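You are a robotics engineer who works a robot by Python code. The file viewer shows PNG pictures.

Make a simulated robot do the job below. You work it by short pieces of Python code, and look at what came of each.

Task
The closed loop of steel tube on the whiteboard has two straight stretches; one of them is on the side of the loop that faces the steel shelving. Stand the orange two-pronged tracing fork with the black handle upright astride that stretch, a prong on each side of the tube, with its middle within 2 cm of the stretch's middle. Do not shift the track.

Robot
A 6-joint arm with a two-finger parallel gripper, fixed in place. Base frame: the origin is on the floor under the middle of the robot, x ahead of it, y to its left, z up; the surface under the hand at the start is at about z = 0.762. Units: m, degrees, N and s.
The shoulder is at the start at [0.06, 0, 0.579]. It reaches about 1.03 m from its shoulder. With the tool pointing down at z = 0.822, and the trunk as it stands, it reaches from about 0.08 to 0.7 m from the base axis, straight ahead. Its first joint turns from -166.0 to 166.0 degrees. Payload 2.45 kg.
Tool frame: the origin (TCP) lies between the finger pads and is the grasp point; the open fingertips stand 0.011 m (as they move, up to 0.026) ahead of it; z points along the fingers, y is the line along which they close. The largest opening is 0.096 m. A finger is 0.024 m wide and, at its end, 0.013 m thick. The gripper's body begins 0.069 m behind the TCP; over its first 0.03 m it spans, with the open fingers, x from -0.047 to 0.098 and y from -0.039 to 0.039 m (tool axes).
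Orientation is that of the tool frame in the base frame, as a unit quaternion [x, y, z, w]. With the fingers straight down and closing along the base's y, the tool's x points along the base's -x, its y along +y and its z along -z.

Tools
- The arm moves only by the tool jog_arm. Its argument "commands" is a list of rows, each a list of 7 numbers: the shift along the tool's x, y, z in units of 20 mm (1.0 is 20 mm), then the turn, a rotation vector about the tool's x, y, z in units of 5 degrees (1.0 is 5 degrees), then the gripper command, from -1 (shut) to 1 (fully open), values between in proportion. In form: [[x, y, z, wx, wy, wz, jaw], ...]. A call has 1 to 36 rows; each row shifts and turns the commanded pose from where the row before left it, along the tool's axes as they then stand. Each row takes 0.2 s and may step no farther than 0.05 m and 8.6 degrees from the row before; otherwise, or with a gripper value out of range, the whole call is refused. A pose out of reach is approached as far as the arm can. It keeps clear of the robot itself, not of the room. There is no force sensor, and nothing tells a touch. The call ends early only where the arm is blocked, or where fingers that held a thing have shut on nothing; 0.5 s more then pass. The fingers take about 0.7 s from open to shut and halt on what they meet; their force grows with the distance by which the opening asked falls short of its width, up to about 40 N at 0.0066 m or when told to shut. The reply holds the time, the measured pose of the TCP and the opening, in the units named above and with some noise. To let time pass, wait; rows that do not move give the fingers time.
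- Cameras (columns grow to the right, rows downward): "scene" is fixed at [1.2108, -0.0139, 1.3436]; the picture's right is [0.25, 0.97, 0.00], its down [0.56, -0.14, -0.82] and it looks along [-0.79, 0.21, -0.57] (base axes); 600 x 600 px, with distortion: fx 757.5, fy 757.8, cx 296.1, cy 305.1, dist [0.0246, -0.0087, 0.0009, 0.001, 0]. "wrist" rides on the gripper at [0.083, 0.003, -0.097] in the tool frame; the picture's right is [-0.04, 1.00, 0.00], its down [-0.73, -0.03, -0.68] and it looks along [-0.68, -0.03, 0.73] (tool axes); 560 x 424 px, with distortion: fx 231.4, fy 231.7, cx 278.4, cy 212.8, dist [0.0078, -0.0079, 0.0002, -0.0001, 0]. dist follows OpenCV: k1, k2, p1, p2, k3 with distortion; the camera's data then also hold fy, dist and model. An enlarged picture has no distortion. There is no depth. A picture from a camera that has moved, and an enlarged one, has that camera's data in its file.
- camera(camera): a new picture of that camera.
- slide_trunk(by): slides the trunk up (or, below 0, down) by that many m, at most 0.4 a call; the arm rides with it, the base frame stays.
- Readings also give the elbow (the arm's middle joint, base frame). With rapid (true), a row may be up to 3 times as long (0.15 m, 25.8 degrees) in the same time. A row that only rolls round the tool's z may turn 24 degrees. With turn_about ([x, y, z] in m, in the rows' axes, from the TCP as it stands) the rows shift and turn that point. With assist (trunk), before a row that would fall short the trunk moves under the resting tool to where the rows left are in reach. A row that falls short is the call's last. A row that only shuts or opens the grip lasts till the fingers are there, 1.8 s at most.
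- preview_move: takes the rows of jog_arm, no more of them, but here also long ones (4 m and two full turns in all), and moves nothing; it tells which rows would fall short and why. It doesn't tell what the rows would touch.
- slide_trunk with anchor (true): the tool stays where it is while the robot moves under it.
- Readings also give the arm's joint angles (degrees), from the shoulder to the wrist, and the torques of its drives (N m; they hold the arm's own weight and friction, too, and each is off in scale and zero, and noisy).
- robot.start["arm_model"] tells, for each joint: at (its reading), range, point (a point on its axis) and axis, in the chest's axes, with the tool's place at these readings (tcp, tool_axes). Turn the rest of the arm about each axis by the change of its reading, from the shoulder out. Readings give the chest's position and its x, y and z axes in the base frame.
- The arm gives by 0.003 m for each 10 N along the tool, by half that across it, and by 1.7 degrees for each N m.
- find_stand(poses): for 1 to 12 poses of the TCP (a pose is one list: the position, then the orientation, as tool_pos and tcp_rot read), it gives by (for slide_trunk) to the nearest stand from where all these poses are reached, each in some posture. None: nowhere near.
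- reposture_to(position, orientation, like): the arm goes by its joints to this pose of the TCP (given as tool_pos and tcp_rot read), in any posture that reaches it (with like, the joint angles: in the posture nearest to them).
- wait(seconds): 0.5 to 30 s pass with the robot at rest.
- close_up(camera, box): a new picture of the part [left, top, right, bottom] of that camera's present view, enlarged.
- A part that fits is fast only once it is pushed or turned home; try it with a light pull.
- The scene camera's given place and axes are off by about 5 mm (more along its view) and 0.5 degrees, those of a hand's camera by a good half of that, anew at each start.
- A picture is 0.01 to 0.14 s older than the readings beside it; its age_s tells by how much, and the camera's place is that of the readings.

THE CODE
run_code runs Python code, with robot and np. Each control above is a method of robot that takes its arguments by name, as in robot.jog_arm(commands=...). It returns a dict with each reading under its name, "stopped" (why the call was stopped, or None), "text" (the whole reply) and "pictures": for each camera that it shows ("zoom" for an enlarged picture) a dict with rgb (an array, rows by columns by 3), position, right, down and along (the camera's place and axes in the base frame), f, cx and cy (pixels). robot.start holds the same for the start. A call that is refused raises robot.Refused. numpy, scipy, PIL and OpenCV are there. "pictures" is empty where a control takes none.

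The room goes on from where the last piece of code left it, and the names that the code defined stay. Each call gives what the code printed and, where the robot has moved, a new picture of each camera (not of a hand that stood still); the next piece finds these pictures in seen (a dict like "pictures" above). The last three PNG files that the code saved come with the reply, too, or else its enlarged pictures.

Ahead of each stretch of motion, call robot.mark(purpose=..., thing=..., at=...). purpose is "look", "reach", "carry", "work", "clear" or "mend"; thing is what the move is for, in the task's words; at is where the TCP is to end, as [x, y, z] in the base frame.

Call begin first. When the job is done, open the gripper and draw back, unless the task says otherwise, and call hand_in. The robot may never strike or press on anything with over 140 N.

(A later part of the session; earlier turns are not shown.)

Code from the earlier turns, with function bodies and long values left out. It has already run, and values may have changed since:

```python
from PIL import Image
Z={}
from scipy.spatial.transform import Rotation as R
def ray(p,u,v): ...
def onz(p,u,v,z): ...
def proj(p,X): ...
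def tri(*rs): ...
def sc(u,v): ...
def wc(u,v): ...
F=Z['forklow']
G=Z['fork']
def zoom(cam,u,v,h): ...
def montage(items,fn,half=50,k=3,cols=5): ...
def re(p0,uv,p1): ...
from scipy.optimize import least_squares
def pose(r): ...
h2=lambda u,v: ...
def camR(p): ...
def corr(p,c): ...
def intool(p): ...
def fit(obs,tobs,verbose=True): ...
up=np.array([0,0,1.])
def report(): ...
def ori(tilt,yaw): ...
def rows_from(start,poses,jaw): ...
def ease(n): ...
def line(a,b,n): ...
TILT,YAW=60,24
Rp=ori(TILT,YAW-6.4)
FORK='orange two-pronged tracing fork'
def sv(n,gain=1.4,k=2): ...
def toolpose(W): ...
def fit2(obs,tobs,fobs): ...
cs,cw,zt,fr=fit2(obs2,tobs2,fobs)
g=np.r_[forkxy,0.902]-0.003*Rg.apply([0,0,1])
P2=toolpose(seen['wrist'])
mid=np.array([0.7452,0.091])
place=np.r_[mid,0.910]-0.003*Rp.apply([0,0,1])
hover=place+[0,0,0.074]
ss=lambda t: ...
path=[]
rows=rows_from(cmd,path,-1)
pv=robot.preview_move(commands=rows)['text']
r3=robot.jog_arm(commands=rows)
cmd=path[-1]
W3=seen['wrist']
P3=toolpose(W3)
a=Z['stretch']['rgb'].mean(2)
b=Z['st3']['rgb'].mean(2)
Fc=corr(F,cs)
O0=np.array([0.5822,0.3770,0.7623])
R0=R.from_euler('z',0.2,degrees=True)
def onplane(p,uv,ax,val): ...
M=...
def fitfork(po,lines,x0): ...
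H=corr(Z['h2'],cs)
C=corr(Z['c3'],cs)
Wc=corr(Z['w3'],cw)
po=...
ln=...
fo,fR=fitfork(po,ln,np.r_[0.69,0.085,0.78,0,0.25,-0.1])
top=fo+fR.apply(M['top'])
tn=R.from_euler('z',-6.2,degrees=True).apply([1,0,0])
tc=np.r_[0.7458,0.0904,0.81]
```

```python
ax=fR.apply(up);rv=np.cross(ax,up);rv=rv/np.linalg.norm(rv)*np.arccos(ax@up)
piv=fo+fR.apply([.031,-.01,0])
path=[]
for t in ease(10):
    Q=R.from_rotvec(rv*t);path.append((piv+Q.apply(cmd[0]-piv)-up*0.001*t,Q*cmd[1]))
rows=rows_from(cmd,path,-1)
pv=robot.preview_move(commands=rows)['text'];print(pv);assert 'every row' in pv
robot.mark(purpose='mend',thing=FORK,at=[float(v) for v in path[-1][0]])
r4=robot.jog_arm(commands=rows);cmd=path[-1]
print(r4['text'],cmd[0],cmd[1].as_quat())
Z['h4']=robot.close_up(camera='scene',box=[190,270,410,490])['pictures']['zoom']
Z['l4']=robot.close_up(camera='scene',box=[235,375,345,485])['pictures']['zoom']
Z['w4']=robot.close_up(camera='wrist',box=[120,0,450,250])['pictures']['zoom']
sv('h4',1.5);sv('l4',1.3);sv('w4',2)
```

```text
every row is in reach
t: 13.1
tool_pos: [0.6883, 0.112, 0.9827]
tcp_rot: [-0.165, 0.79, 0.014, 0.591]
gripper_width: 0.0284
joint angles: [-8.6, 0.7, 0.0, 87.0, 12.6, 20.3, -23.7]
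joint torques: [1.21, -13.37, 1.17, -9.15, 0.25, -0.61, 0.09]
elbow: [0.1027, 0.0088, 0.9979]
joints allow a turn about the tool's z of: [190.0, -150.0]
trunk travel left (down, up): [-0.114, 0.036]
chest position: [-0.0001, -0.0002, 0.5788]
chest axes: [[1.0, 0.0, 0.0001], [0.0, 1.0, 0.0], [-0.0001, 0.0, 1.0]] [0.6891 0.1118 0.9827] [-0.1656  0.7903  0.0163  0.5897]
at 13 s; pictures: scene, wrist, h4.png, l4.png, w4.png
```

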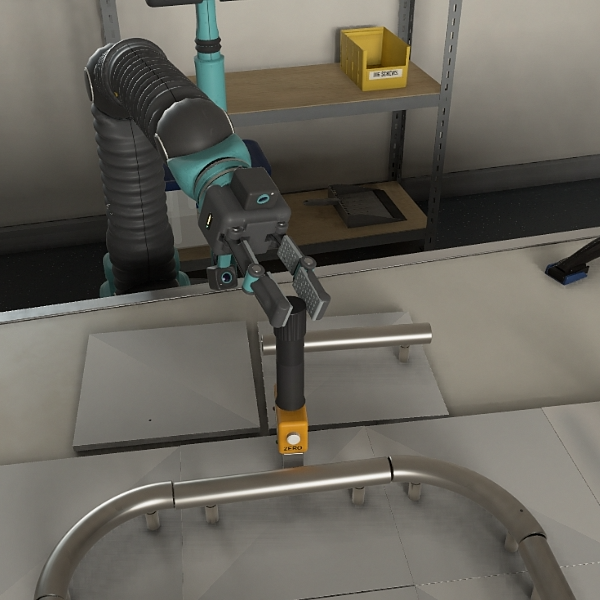

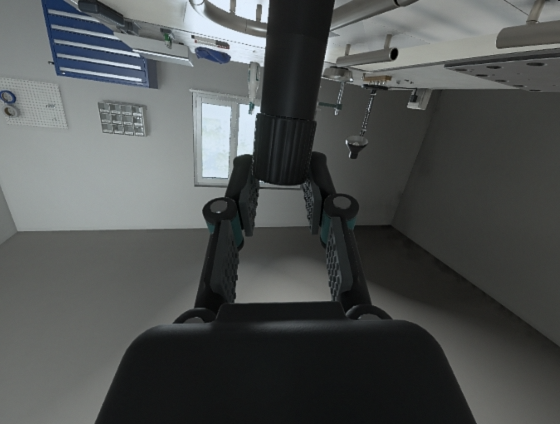

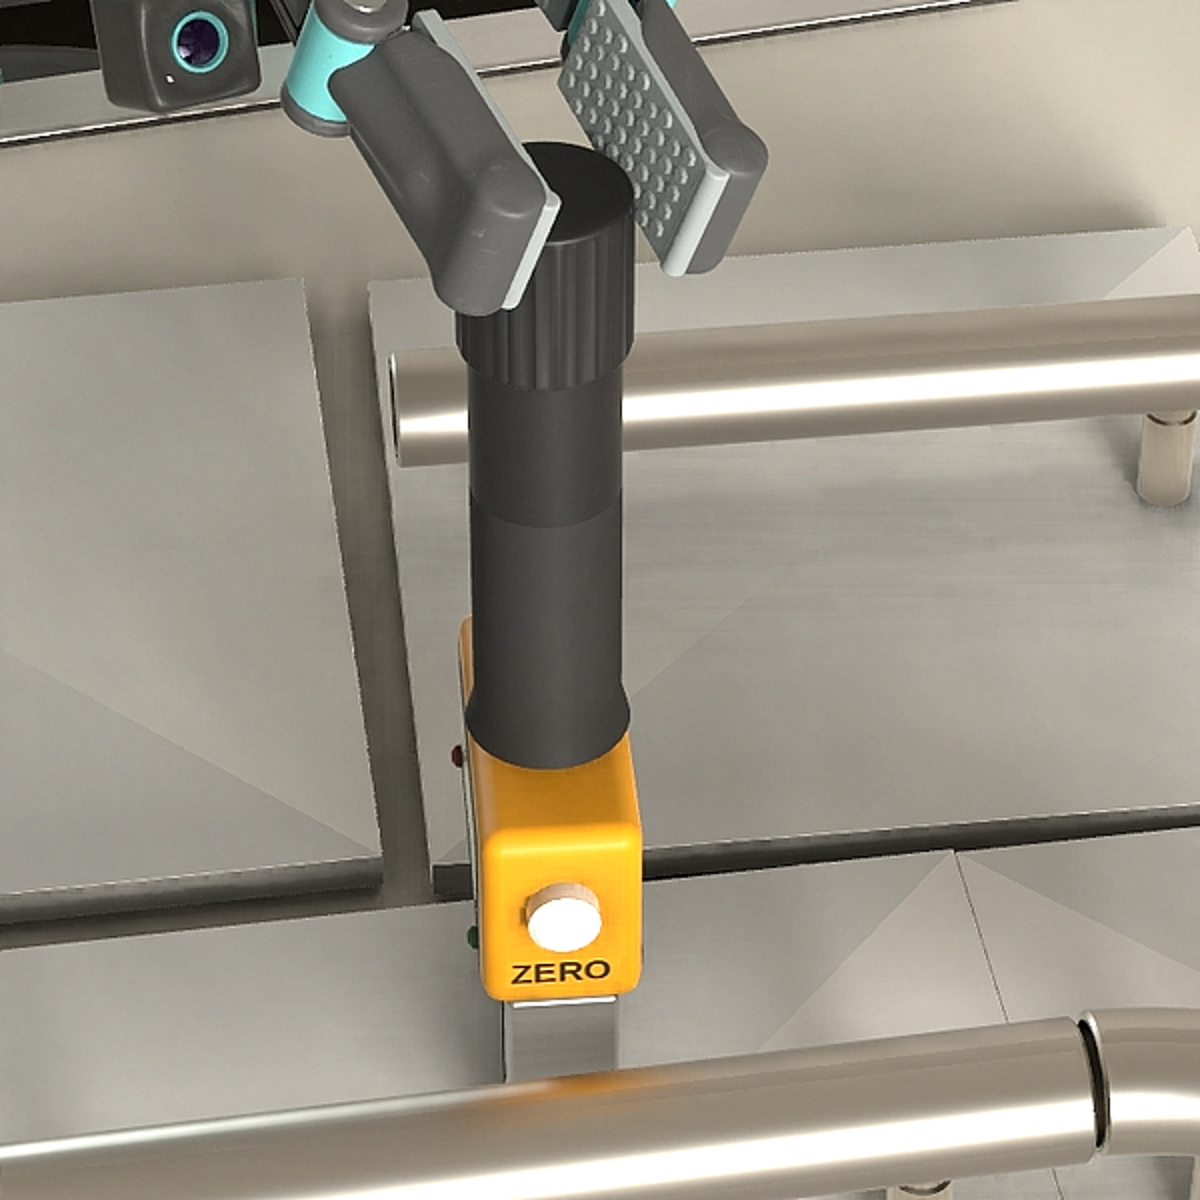

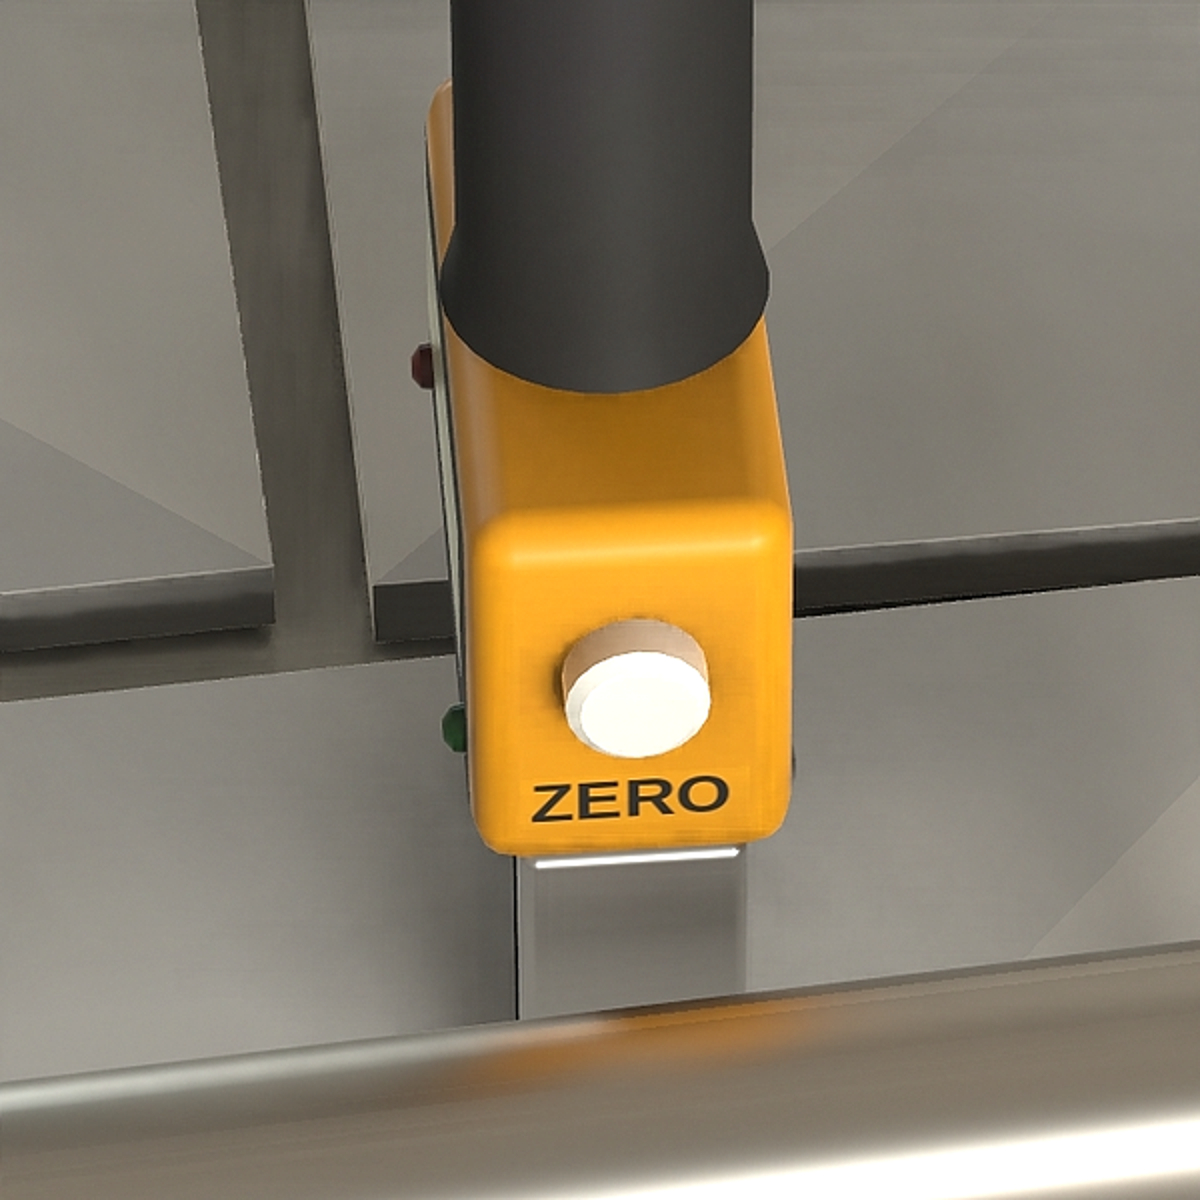

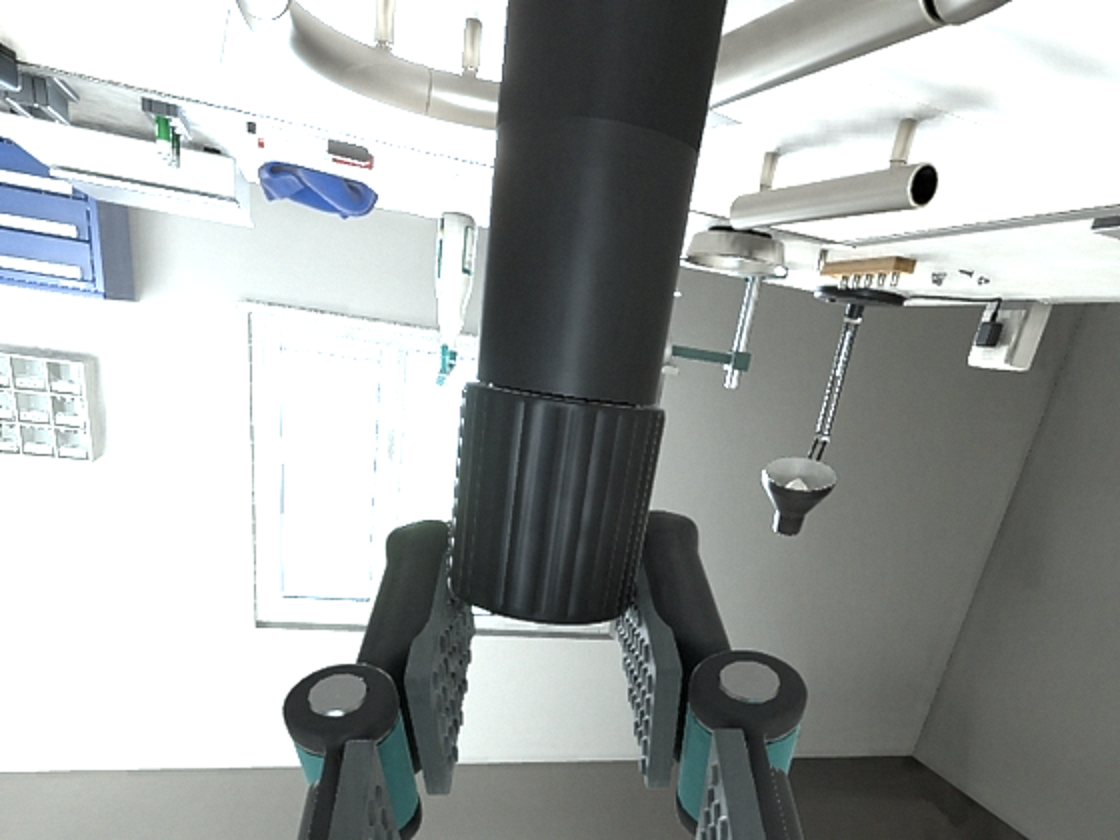

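```python
H=corr(Z['l4'],cs);C=corr(Z['h4'],cs);Wc=corr(Z['w4'],cw)
po=[('btn',H,h2(641,711),1),('hb',H,h2(605,281),1),('pl',H,h2(537,864),1),('pr',H,h2(737,852),1),('green',H,h2(452,729),.5),('red',H,h2(421,368),.5),('top',C,h2(545,192),.5)]
ln=[(Wc,h2(498,124),.013),(Wc,h2(699,152),.013),(Wc,h2(478,375),.013),(Wc,h2(658,398),.013),(Wc,h2(451,570),.0143),(Wc,h2(638,585),.0143)]
fo4,fR4=fitfork(po,ln,np.r_[0.69,0.11,0.77,0,0,-0.1])
print('origin',fo4,'euler ZYX',fR4.as_euler('ZYX',degrees=True),'top',fo4+fR4.apply(M['top']))
```

```text
res [ 0.  -0.4  0.1 -0.  -0.2 -0.1  0.2  0.4 -0.2  0.1 -0.3  0.2  0.  -0.
 -0.  -0.4 -0.1 -0.1  0.2  0.5]
origin [0.6933 0.1103 0.7701] euler ZYX [-9.5163 -0.7105 -0.3604] top [0.6911 0.112  0.9713]
at 13 s; pictures: none, as the robot has not moved
```

```python
print(cmd[1].apply(up))
YG=13
Rg2=ori(62,YG);g2=np.r_[0.693,0.1105,0.7701+0.147]-0.004*Rg2.apply(up)
rows=[[0,0,0,0,0,0,0.25]]+rows_from(cmd,line(cmd,(g2,Rg2),8),0.25)
pv=robot.preview_move(commands=rows)['text'];print(pv);assert 'every row' in pv
robot.mark(purpose='mend',thing=FORK,at=[float(v) for v in g2])
r5=robot.jog_arm(commands=rows);cmd=(g2,Rg2)
print(r5['text'],cmd[0],cmd[1].as_quat())
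Z['h5']=robot.close_up(camera='scene',box=[190,270,410,490])['pictures']['zoom']
Z['l5']=robot.close_up(camera='scene',box=[235,375,345,485])['pictures']['zoom']
Z['w5']=robot.close_up(camera='wrist',box=[70,0,490,318])['pictures']['zoom']
sv('h5',1.5);sv('l5',1.3);sv('w5',2)
```

```text
[ 0.9266  0.2211 -0.304 ]
every row is in reach
t: 16.0
tool_pos: [0.6902, 0.1084, 0.9182]
tcp_rot: [-0.097, 0.852, 0.057, 0.511]
gripper_width: 0.0599
joint angles: [-8.4, 2.6, 0.0, 88.8, 8.9, 27.0, -10.2]
joint torques: [1.19, -15.45, 1.19, -10.77, 0.07, -1.42, 0.17]
elbow: [0.1188, 0.0107, 0.9958]
joints allow a turn about the tool's z of: [180.0, -160.0]
trunk travel left (down, up): [-0.114, 0.036]
chest position: [-0.0001, -0.0001, 0.5788]
chest axes: [[1.0, 0.0, 0.0], [0.0, 1.0, -0.0001], [0.0, 0.0001, 1.0]] [0.6896 0.1097 0.919 ] [-0.097   0.8517  0.0583  0.5117]
at 16 s; pictures: scene, wrist, h5.png, l5.png, w5.png
```

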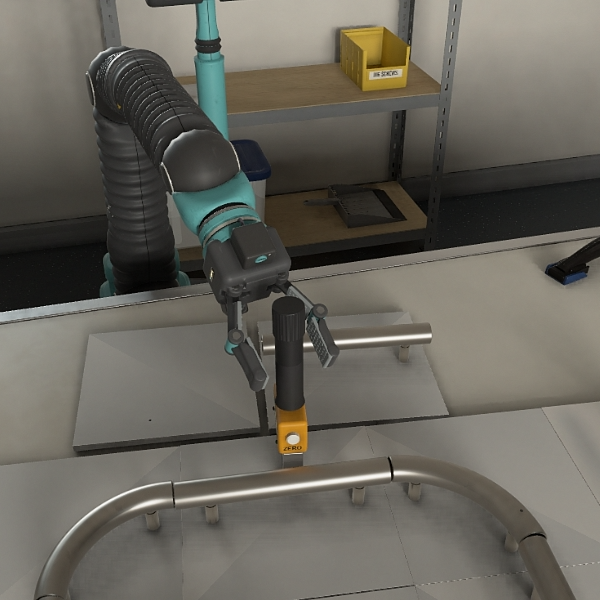

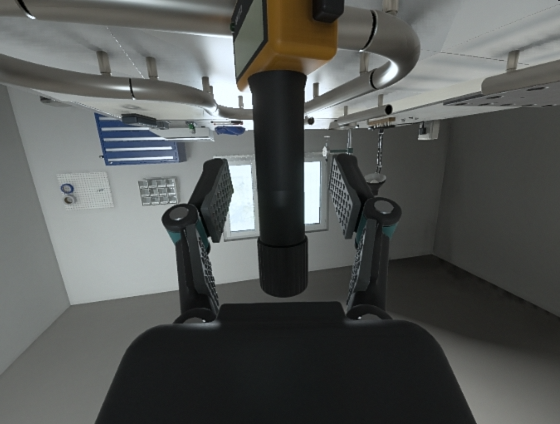

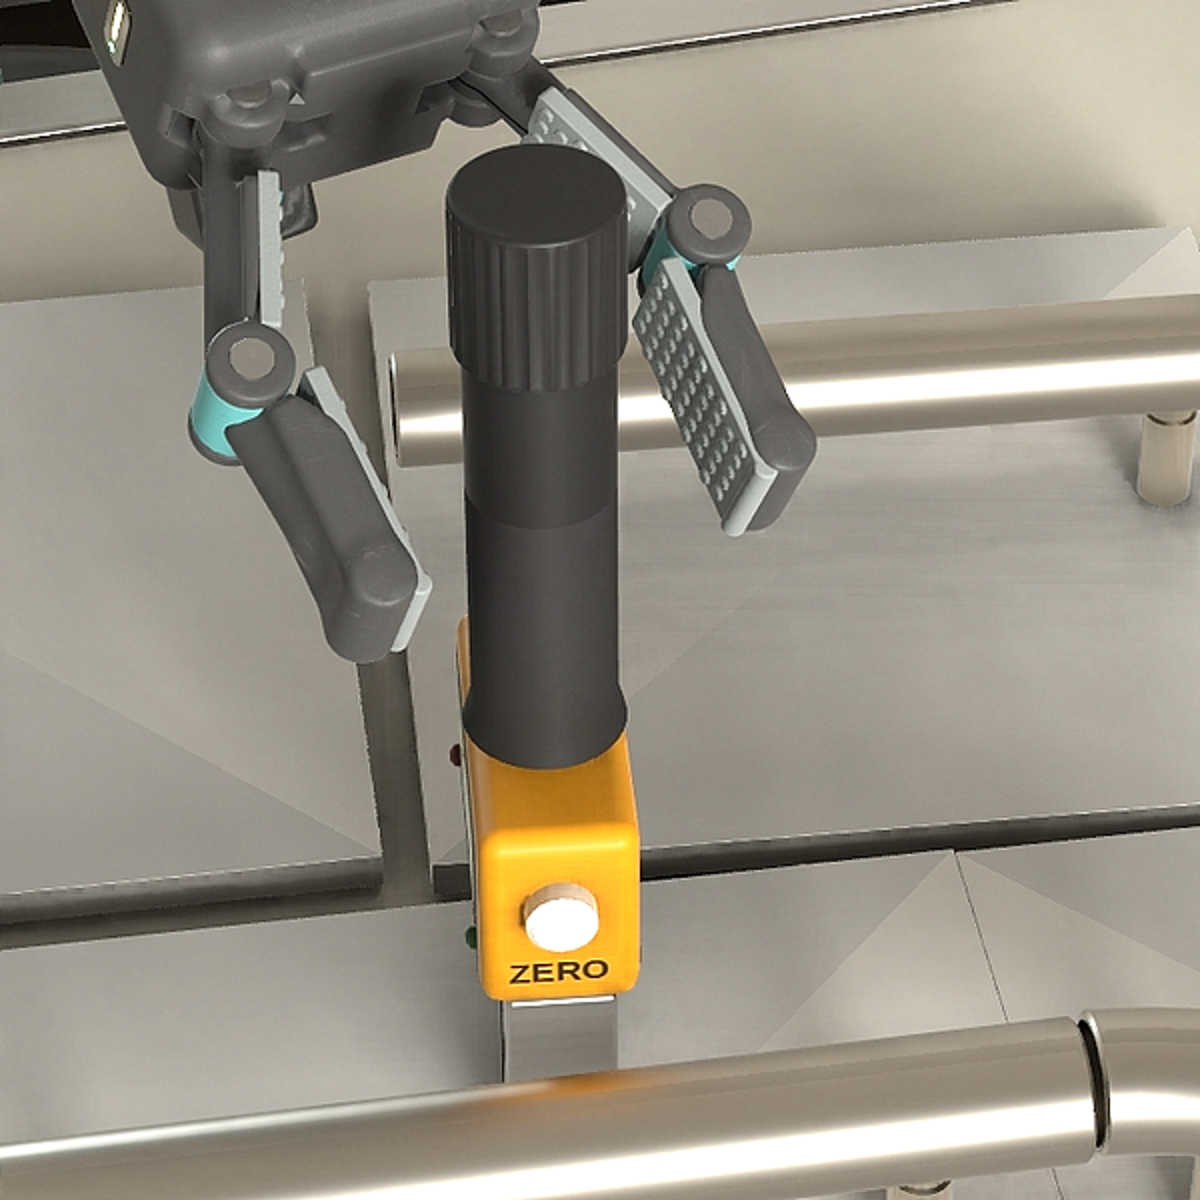

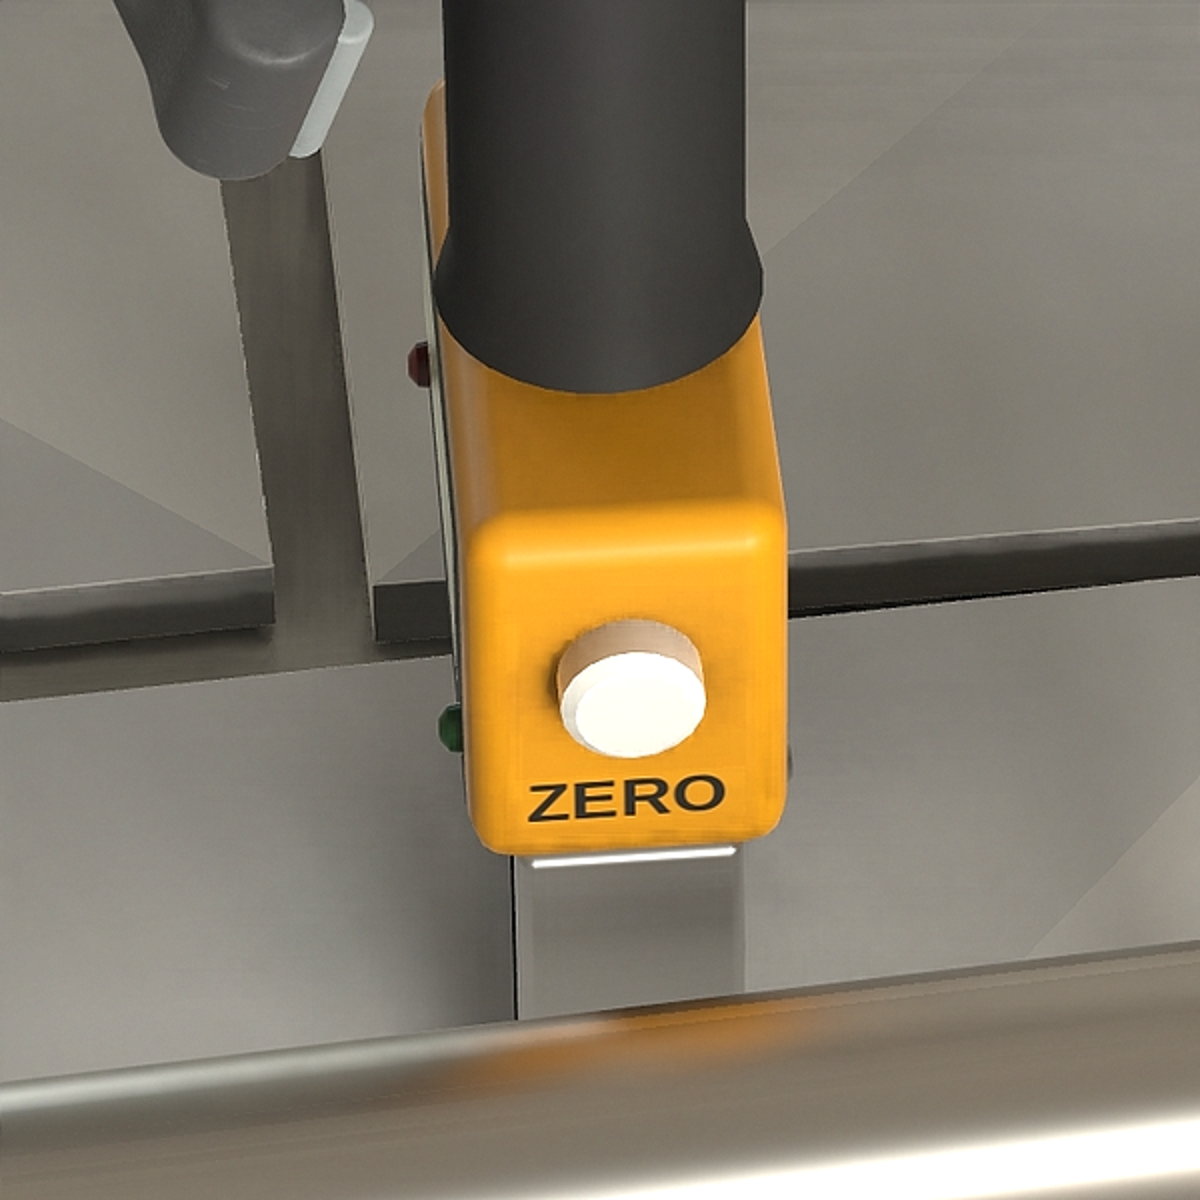

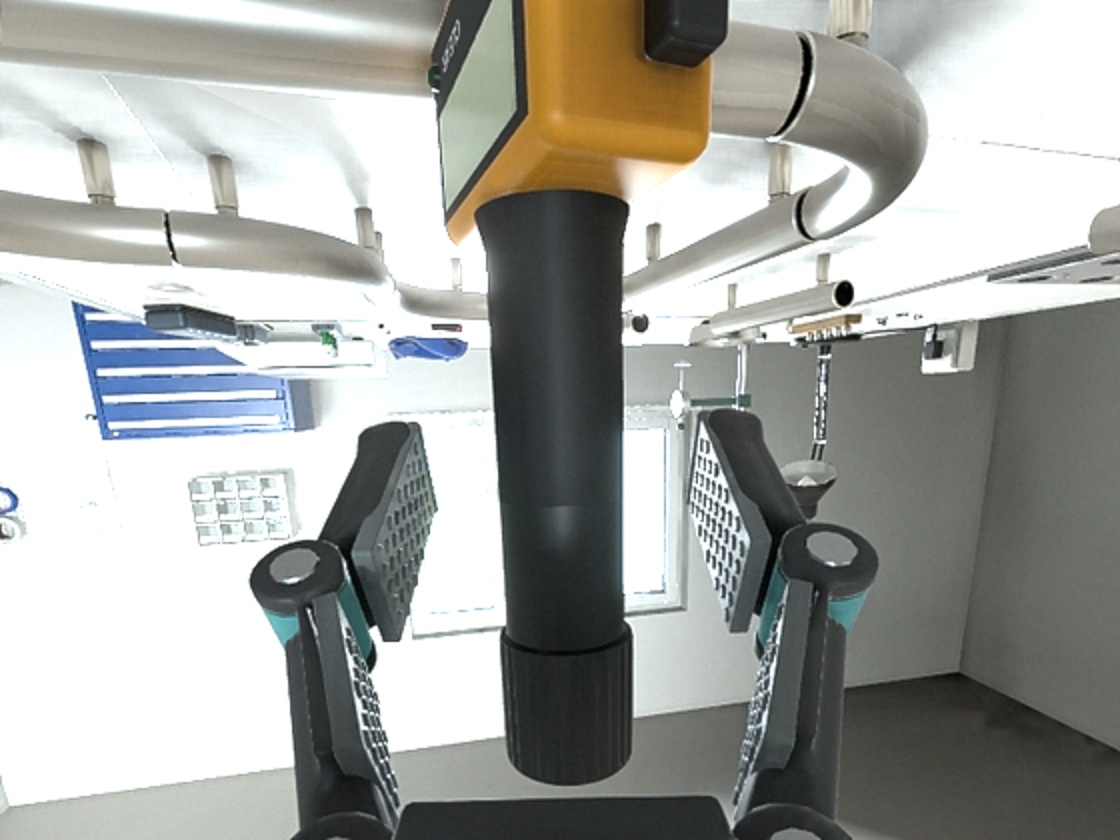

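```python
lift=(g2+up*0.068,Rg2)
robot.mark(purpose='mend',thing=FORK,at=[float(v) for v in g2])
r6=robot.jog_arm(commands=[[0,0,0,0,0,0,-0.2],[0,0,0,0,0,0,-1]]);print(r6['text'])
Z['w6']=robot.close_up(camera='wrist',box=[70,0,490,318])['pictures']['zoom']
Z['l6']=robot.close_up(camera='scene',box=[235,375,345,485])['pictures']['zoom']
P6=toolpose(Z['w6'])
assert 0.022<r6['gripper_width']<0.027
robot.mark(purpose='carry',thing=FORK,at=[float(v) for v in lift[0]])
r7=robot.jog_arm(commands=rows_from(cmd,line(cmd,lift,8),-1));cmd=lift;print(r7['text'])
Z['w7']=robot.close_up(camera='wrist',box=[70,0,490,318])['pictures']['zoom']
Z['h7']=robot.close_up(camera='scene',box=[205,330,375,500])['pictures']['zoom']
sv('w6',2);sv('w7',2);sv('h7',1.3)
```

```text
t: 17.1
tool_pos: [0.6903, 0.1086, 0.918]
tcp_rot: [-0.097, 0.852, 0.056, 0.511]
gripper_width: 0.0254
joint angles: [-8.4, 2.6, 0.0, 88.8, 8.7, 27.0, -10.1]
joint torques: [1.61, -15.96, 1.47, -10.63, 0.11, -1.33, 0.19]
elbow: [0.1188, 0.0107, 0.9958]
joints allow a turn about the tool's z of: [180.0, -160.0]
trunk travel left (down, up): [-0.114, 0.036]
chest position: [-0.0001, -0.0002, 0.5788]
chest axes: [[1.0, 0.0, 0.0], [0.0, 1.0, -0.0001], [0.0, 0.0001, 1.0]]
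t: 19.0
tool_pos: [0.6897, 0.1082, 0.9867]
tcp_rot: [-0.097, 0.852, 0.057, 0.511]
gripper_width: 0.0254
joint angles: [-8.6, 4.3, 0.0, 76.7, 6.3, 37.4, -7.2]
joint torques: [1.5, -17.84, 1.25, -11.39, 0.13, -1.75, 0.11]
elbow: [0.1331, 0.0103, 0.9912]
joints allow a turn about the tool's z of: [180.0, -160.0]
trunk travel left (down, up): [-0.114, 0.036]
chest position: [-0.0, -0.0001, 0.5787]
chest axes: [[1.0, 0.0, -0.0001], [0.0, 1.0, -0.0001], [0.0001, 0.0001, 1.0]]
at 19 s; pictures: scene, wrist, w6.png, w7.png, h7.png
```

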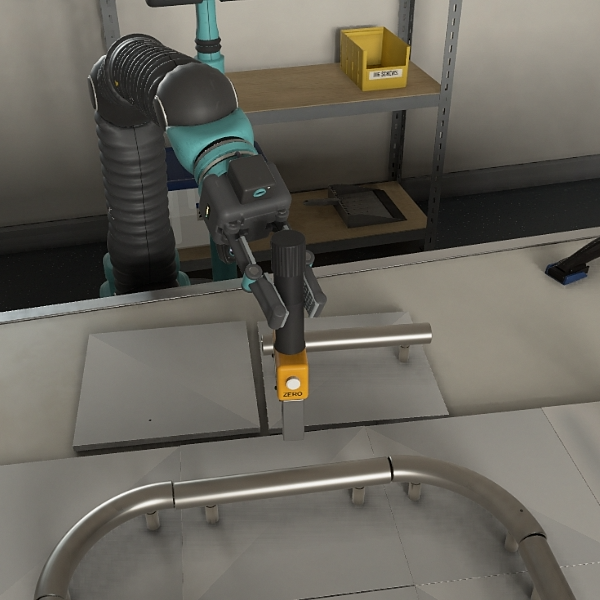

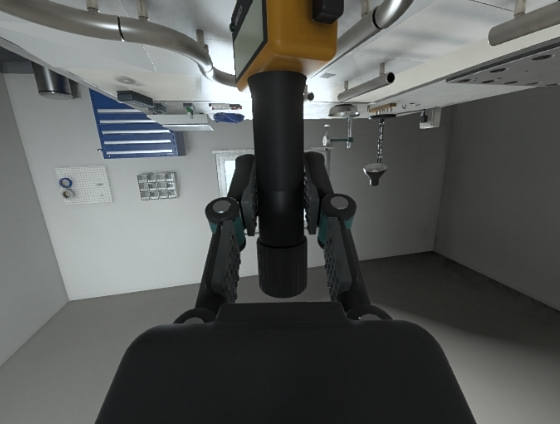

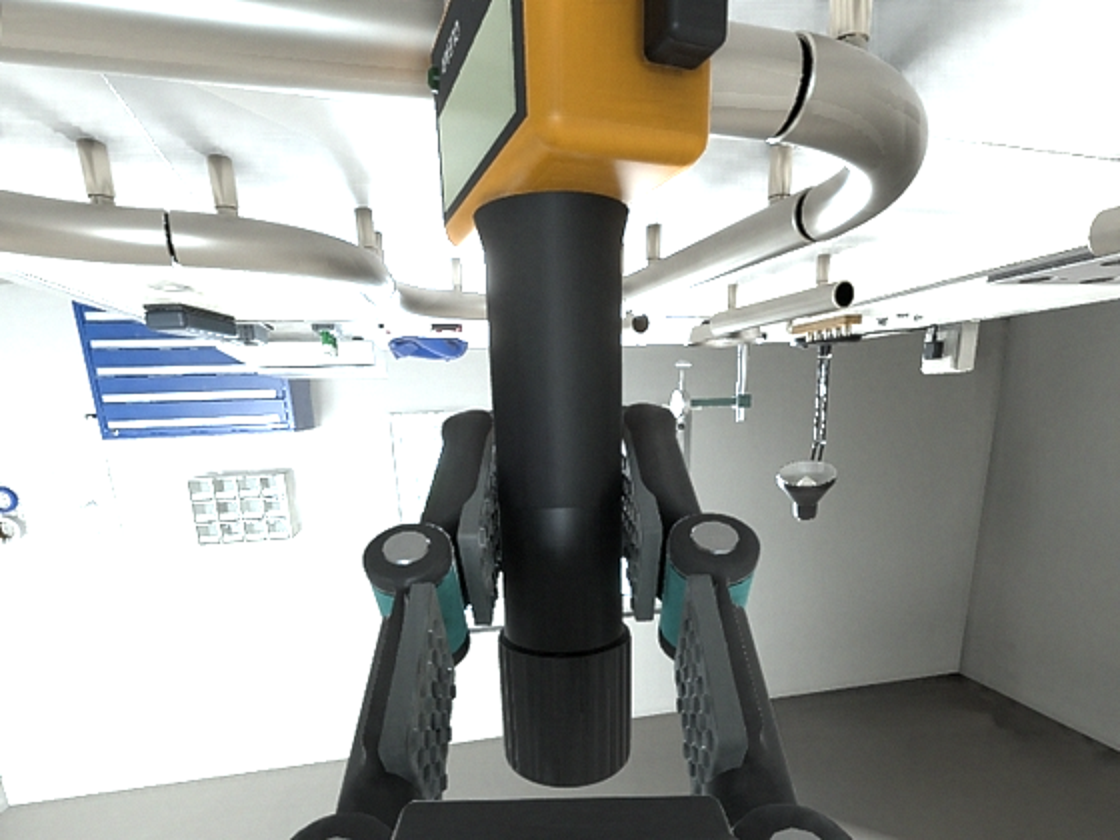

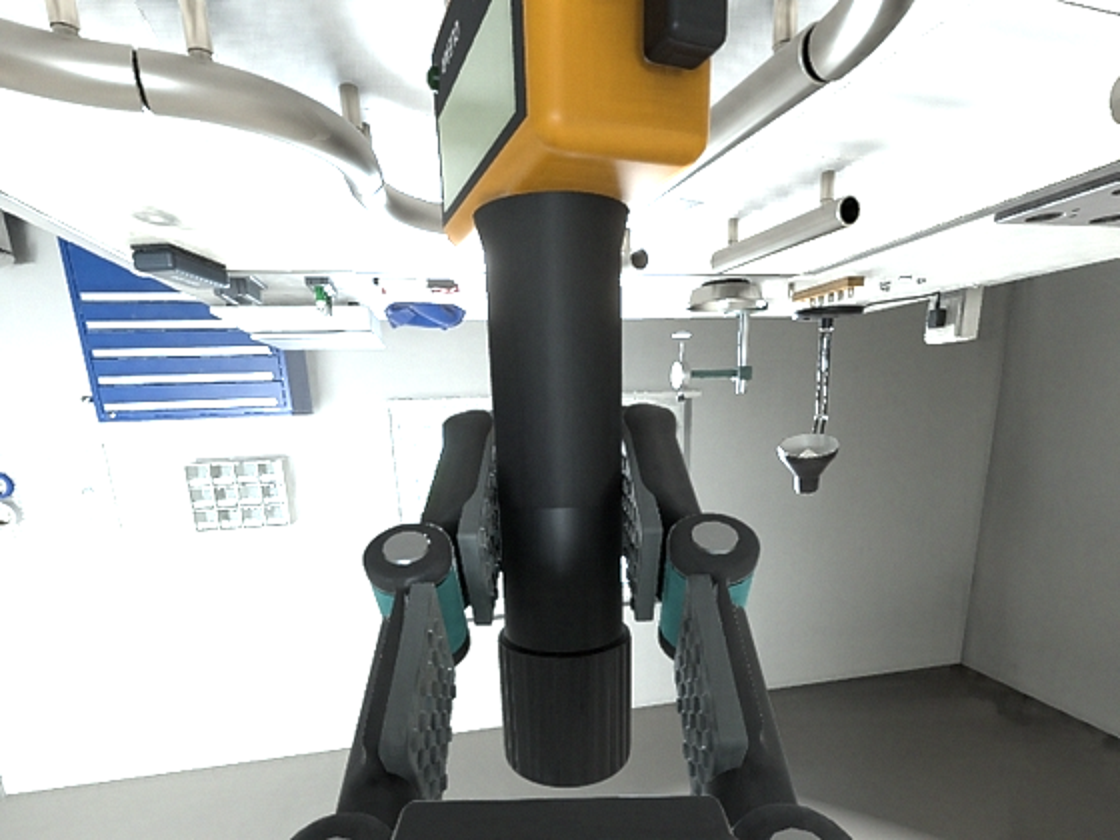

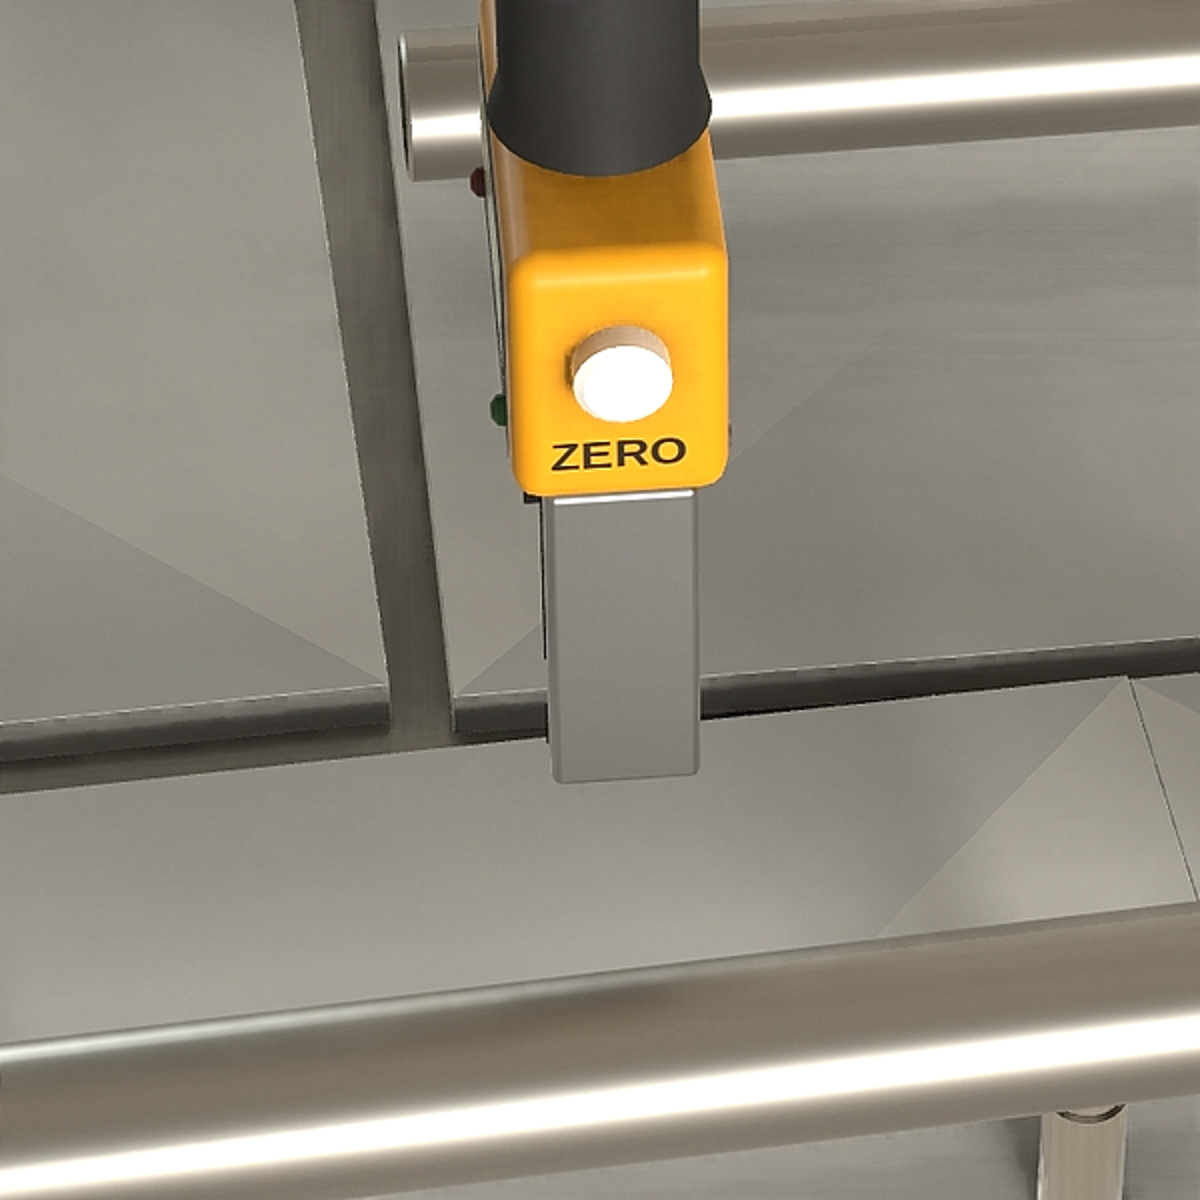

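```python
print('body underside',onplane(Fc,(220,262),1,-0.0135))
YP=YG+3.2;Rp2=ori(62,YP)
place2=np.r_[0.7448,0.0912,0.7701+0.147+0.0003]-0.004*Rp2.apply(up)
path=[]
for i in range(1,17):
    b=ss(i/7);a=ss((i-5)/11)
    path.append((np.r_[cmd[0][:2]+(place2-cmd[0])[:2]*b,cmd[0][2]+(place2-cmd[0])[2]*a],ori(62,YG+3.2*b)))
rows=rows_from(cmd,path,-1)
pv=robot.preview_move(commands=rows)['text'];print(pv);assert 'every row' in pv
robot.mark(purpose='carry',thing=FORK,at=[float(v) for v in place2])
r8=robot.jog_arm(commands=rows);cmd=path[-1];print(r8['text'],place2)
Z['w8']=robot.close_up(camera='wrist',box=[70,0,490,318])['pictures']['zoom']
Z['h8']=robot.close_up(camera='scene',box=[160,300,410,550])['pictures']['zoom']
Z['l8']=robot.close_up(camera='scene',box=[225,415,350,540])['pictures']['zoom']
sv('w8',2);sv('h8',1.3);sv('l8',1.3)
```

```text
body underside [ 0.0016 -0.0135  0.0515]
every row is in reach
t: 22.4
tool_pos: [0.7402, 0.0898, 0.9189]
tcp_rot: [-0.12, 0.848, 0.072, 0.511]
gripper_width: 0.0254
joint angles: [-4.0, 9.7, 0.0, 80.1, 21.7, 30.4, -24.8]
joint torques: [1.42, -18.35, 1.39, -9.86, 0.33, -0.88, 0.09]
elbow: [0.171, 0.0096, 0.9834]
joints allow a turn about the tool's z of: [190.0, -150.0]
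trunk travel left (down, up): [-0.114, 0.036]
chest position: [-0.0001, -0.0002, 0.5788]
chest axes: [[1.0, 0.0, 0.0], [0.0, 1.0, -0.0001], [0.0, 0.0001, 1.0]] [0.7414 0.0902 0.9193]
at 22 s; pictures: scene, wrist, w8.png, h8.png, l8.png
```

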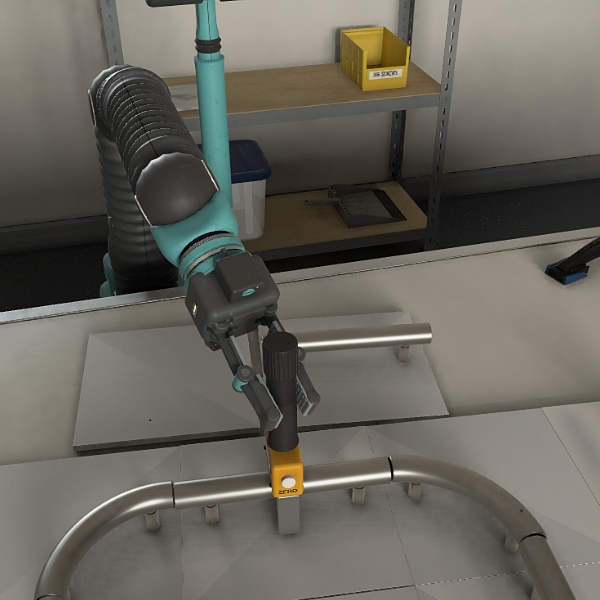

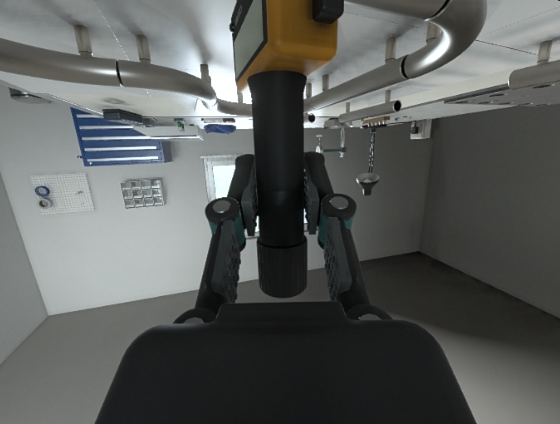

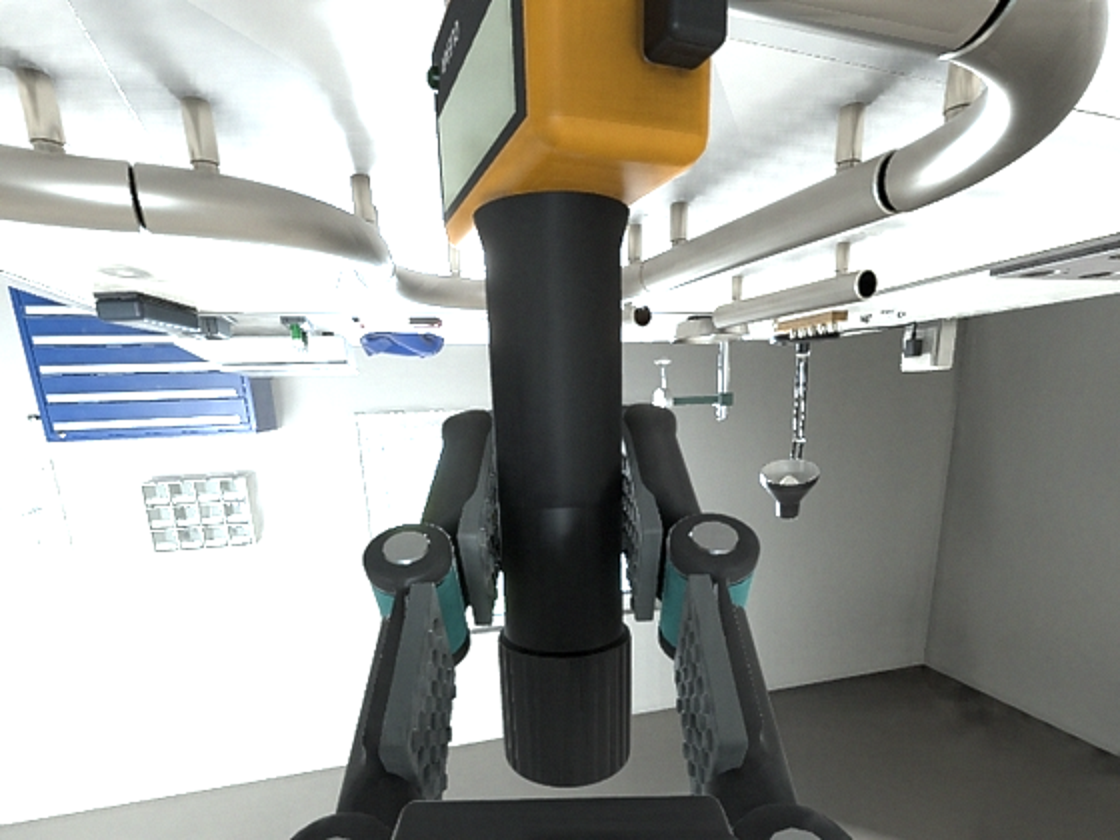

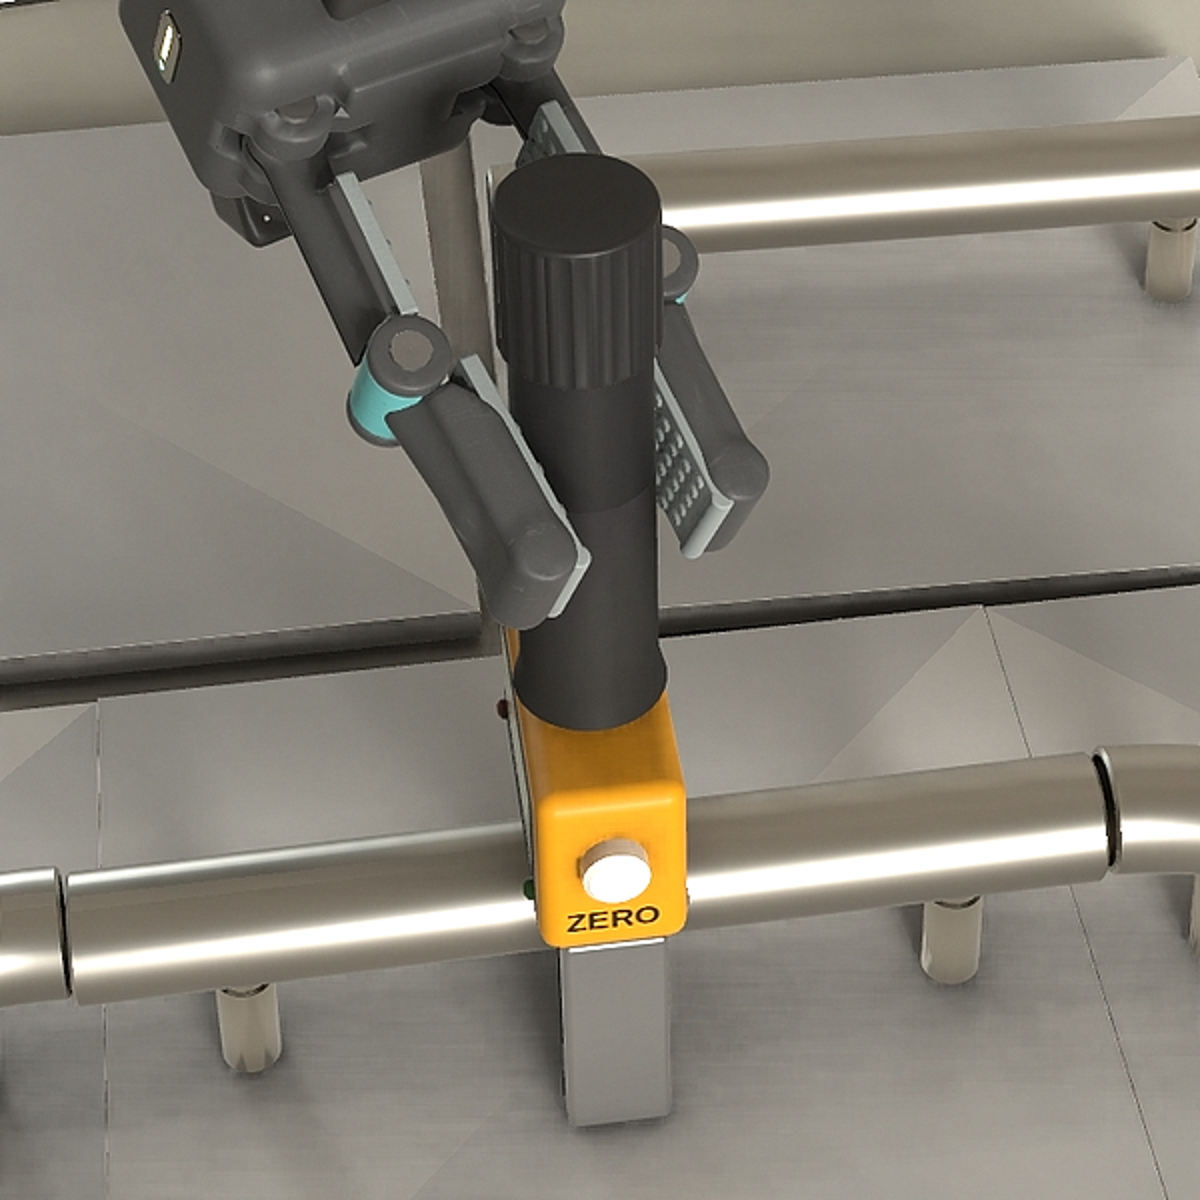

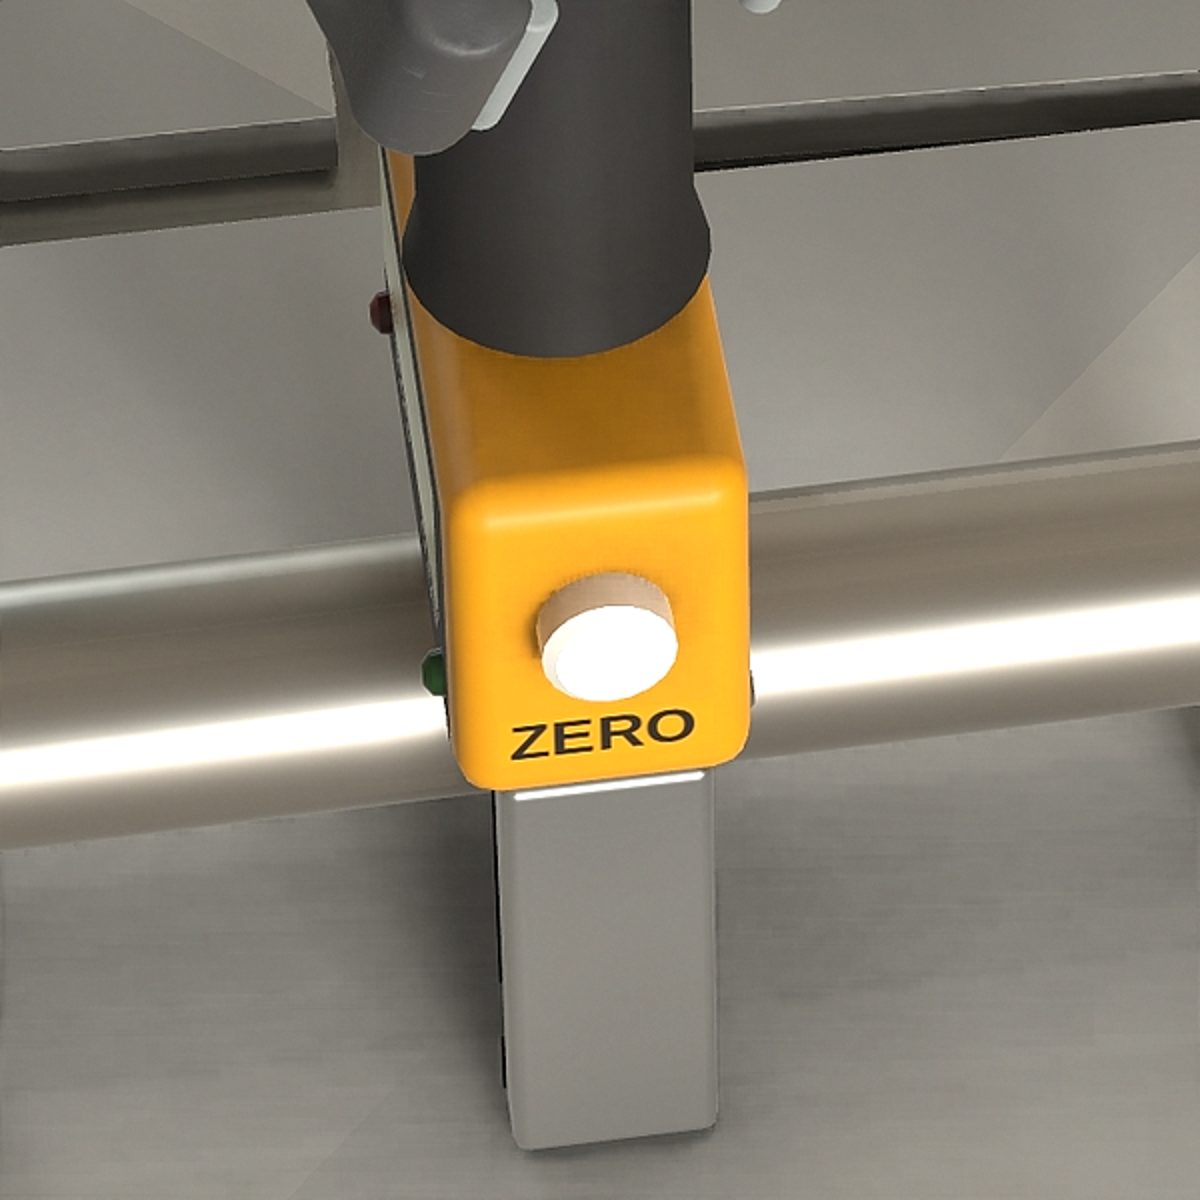

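```python
M['fa']=np.array([.0315,-.0093,0]);M['fb']=np.array([.0317,.0092,0])
H=corr(Z['l8'],cs);C=corr(Z['h8'],cs);Wc=corr(Z['w8'],cw)
po=[('btn',H,h2(614,657),1),('hb',H,h2(557,247),1),('pl',H,h2(516,797),1),('pr',H,h2(702,776),1),('green',H,h2(432,674),.5),('red',H,h2(379,313),.5),('top',C,h2(578,204),1),('fa',H,h2(523,1150),1),('fb',H,h2(712,1128),1)]
ln=[(Wc,h2(487,300),.013),(Wc,h2(621,300),.013),(Wc,h2(503,720),.0143),(Wc,h2(630,720),.0143)]
fo8,fR8=fitfork(po,ln,np.r_[0.745,0.09,0.77,0,0,-0.1])
lean=np.degrees(np.arccos(fR8.apply(up)[2]))
print('origin',fo8,'euler',fR8.as_euler('ZYX',degrees=True),'off',fo8[:2]-tc[:2])
assert lean<2 and np.linalg.norm(fo8[:2]-tc[:2])<0.006 and fo8[2]<0.773
back=(cmd[0]-0.13*Rp2.apply(up),Rp2)
robot.mark(purpose='clear',thing=FORK,at=[float(v) for v in back[0]])
r9=robot.jog_arm(commands=[[0,0,0,0,0,0,0.1]]);print(r9['text'])
Z['h9']=robot.close_up(camera='scene',box=[160,300,410,550])['pictures']['zoom'];sv('h9',1.3)
```

```text
res [-0.1 -0.   0.2 -0.3 -0.2 -0.3  0.3  0.2 -0.3  0.1 -0.3  0.1 -0.   0.2
  0.1  0.   0.   0.1 -0.3 -0.2  0.2  0.1]
origin [0.7442 0.0916 0.7724] euler [-6.3828  0.0976  0.2791] off [-0.0016  0.0012]
t: 23.2
tool_pos: [0.7413, 0.0893, 0.9168]
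tcp_rot: [-0.121, 0.849, 0.072, 0.509]
gripper_width: 0.0528
joint angles: [-4.0, 9.7, 0.0, 80.4, 21.8, 30.3, -24.8]
joint torques: [1.72, -18.91, 1.4, -11.2, 0.33, -1.1, 0.16]
elbow: [0.1702, 0.0093, 0.9828]
joints allow a turn about the tool's z of: [190.0, -150.0]
trunk travel left (down, up): [-0.114, 0.036]
chest position: [-0.0001, -0.0002, 0.5787]
chest axes: [[1.0, 0.0, -0.0001], [0.0, 1.0, -0.0001], [0.0001, 0.0001, 1.0]]
at 23 s; pictures: scene, wrist, h9.png
```

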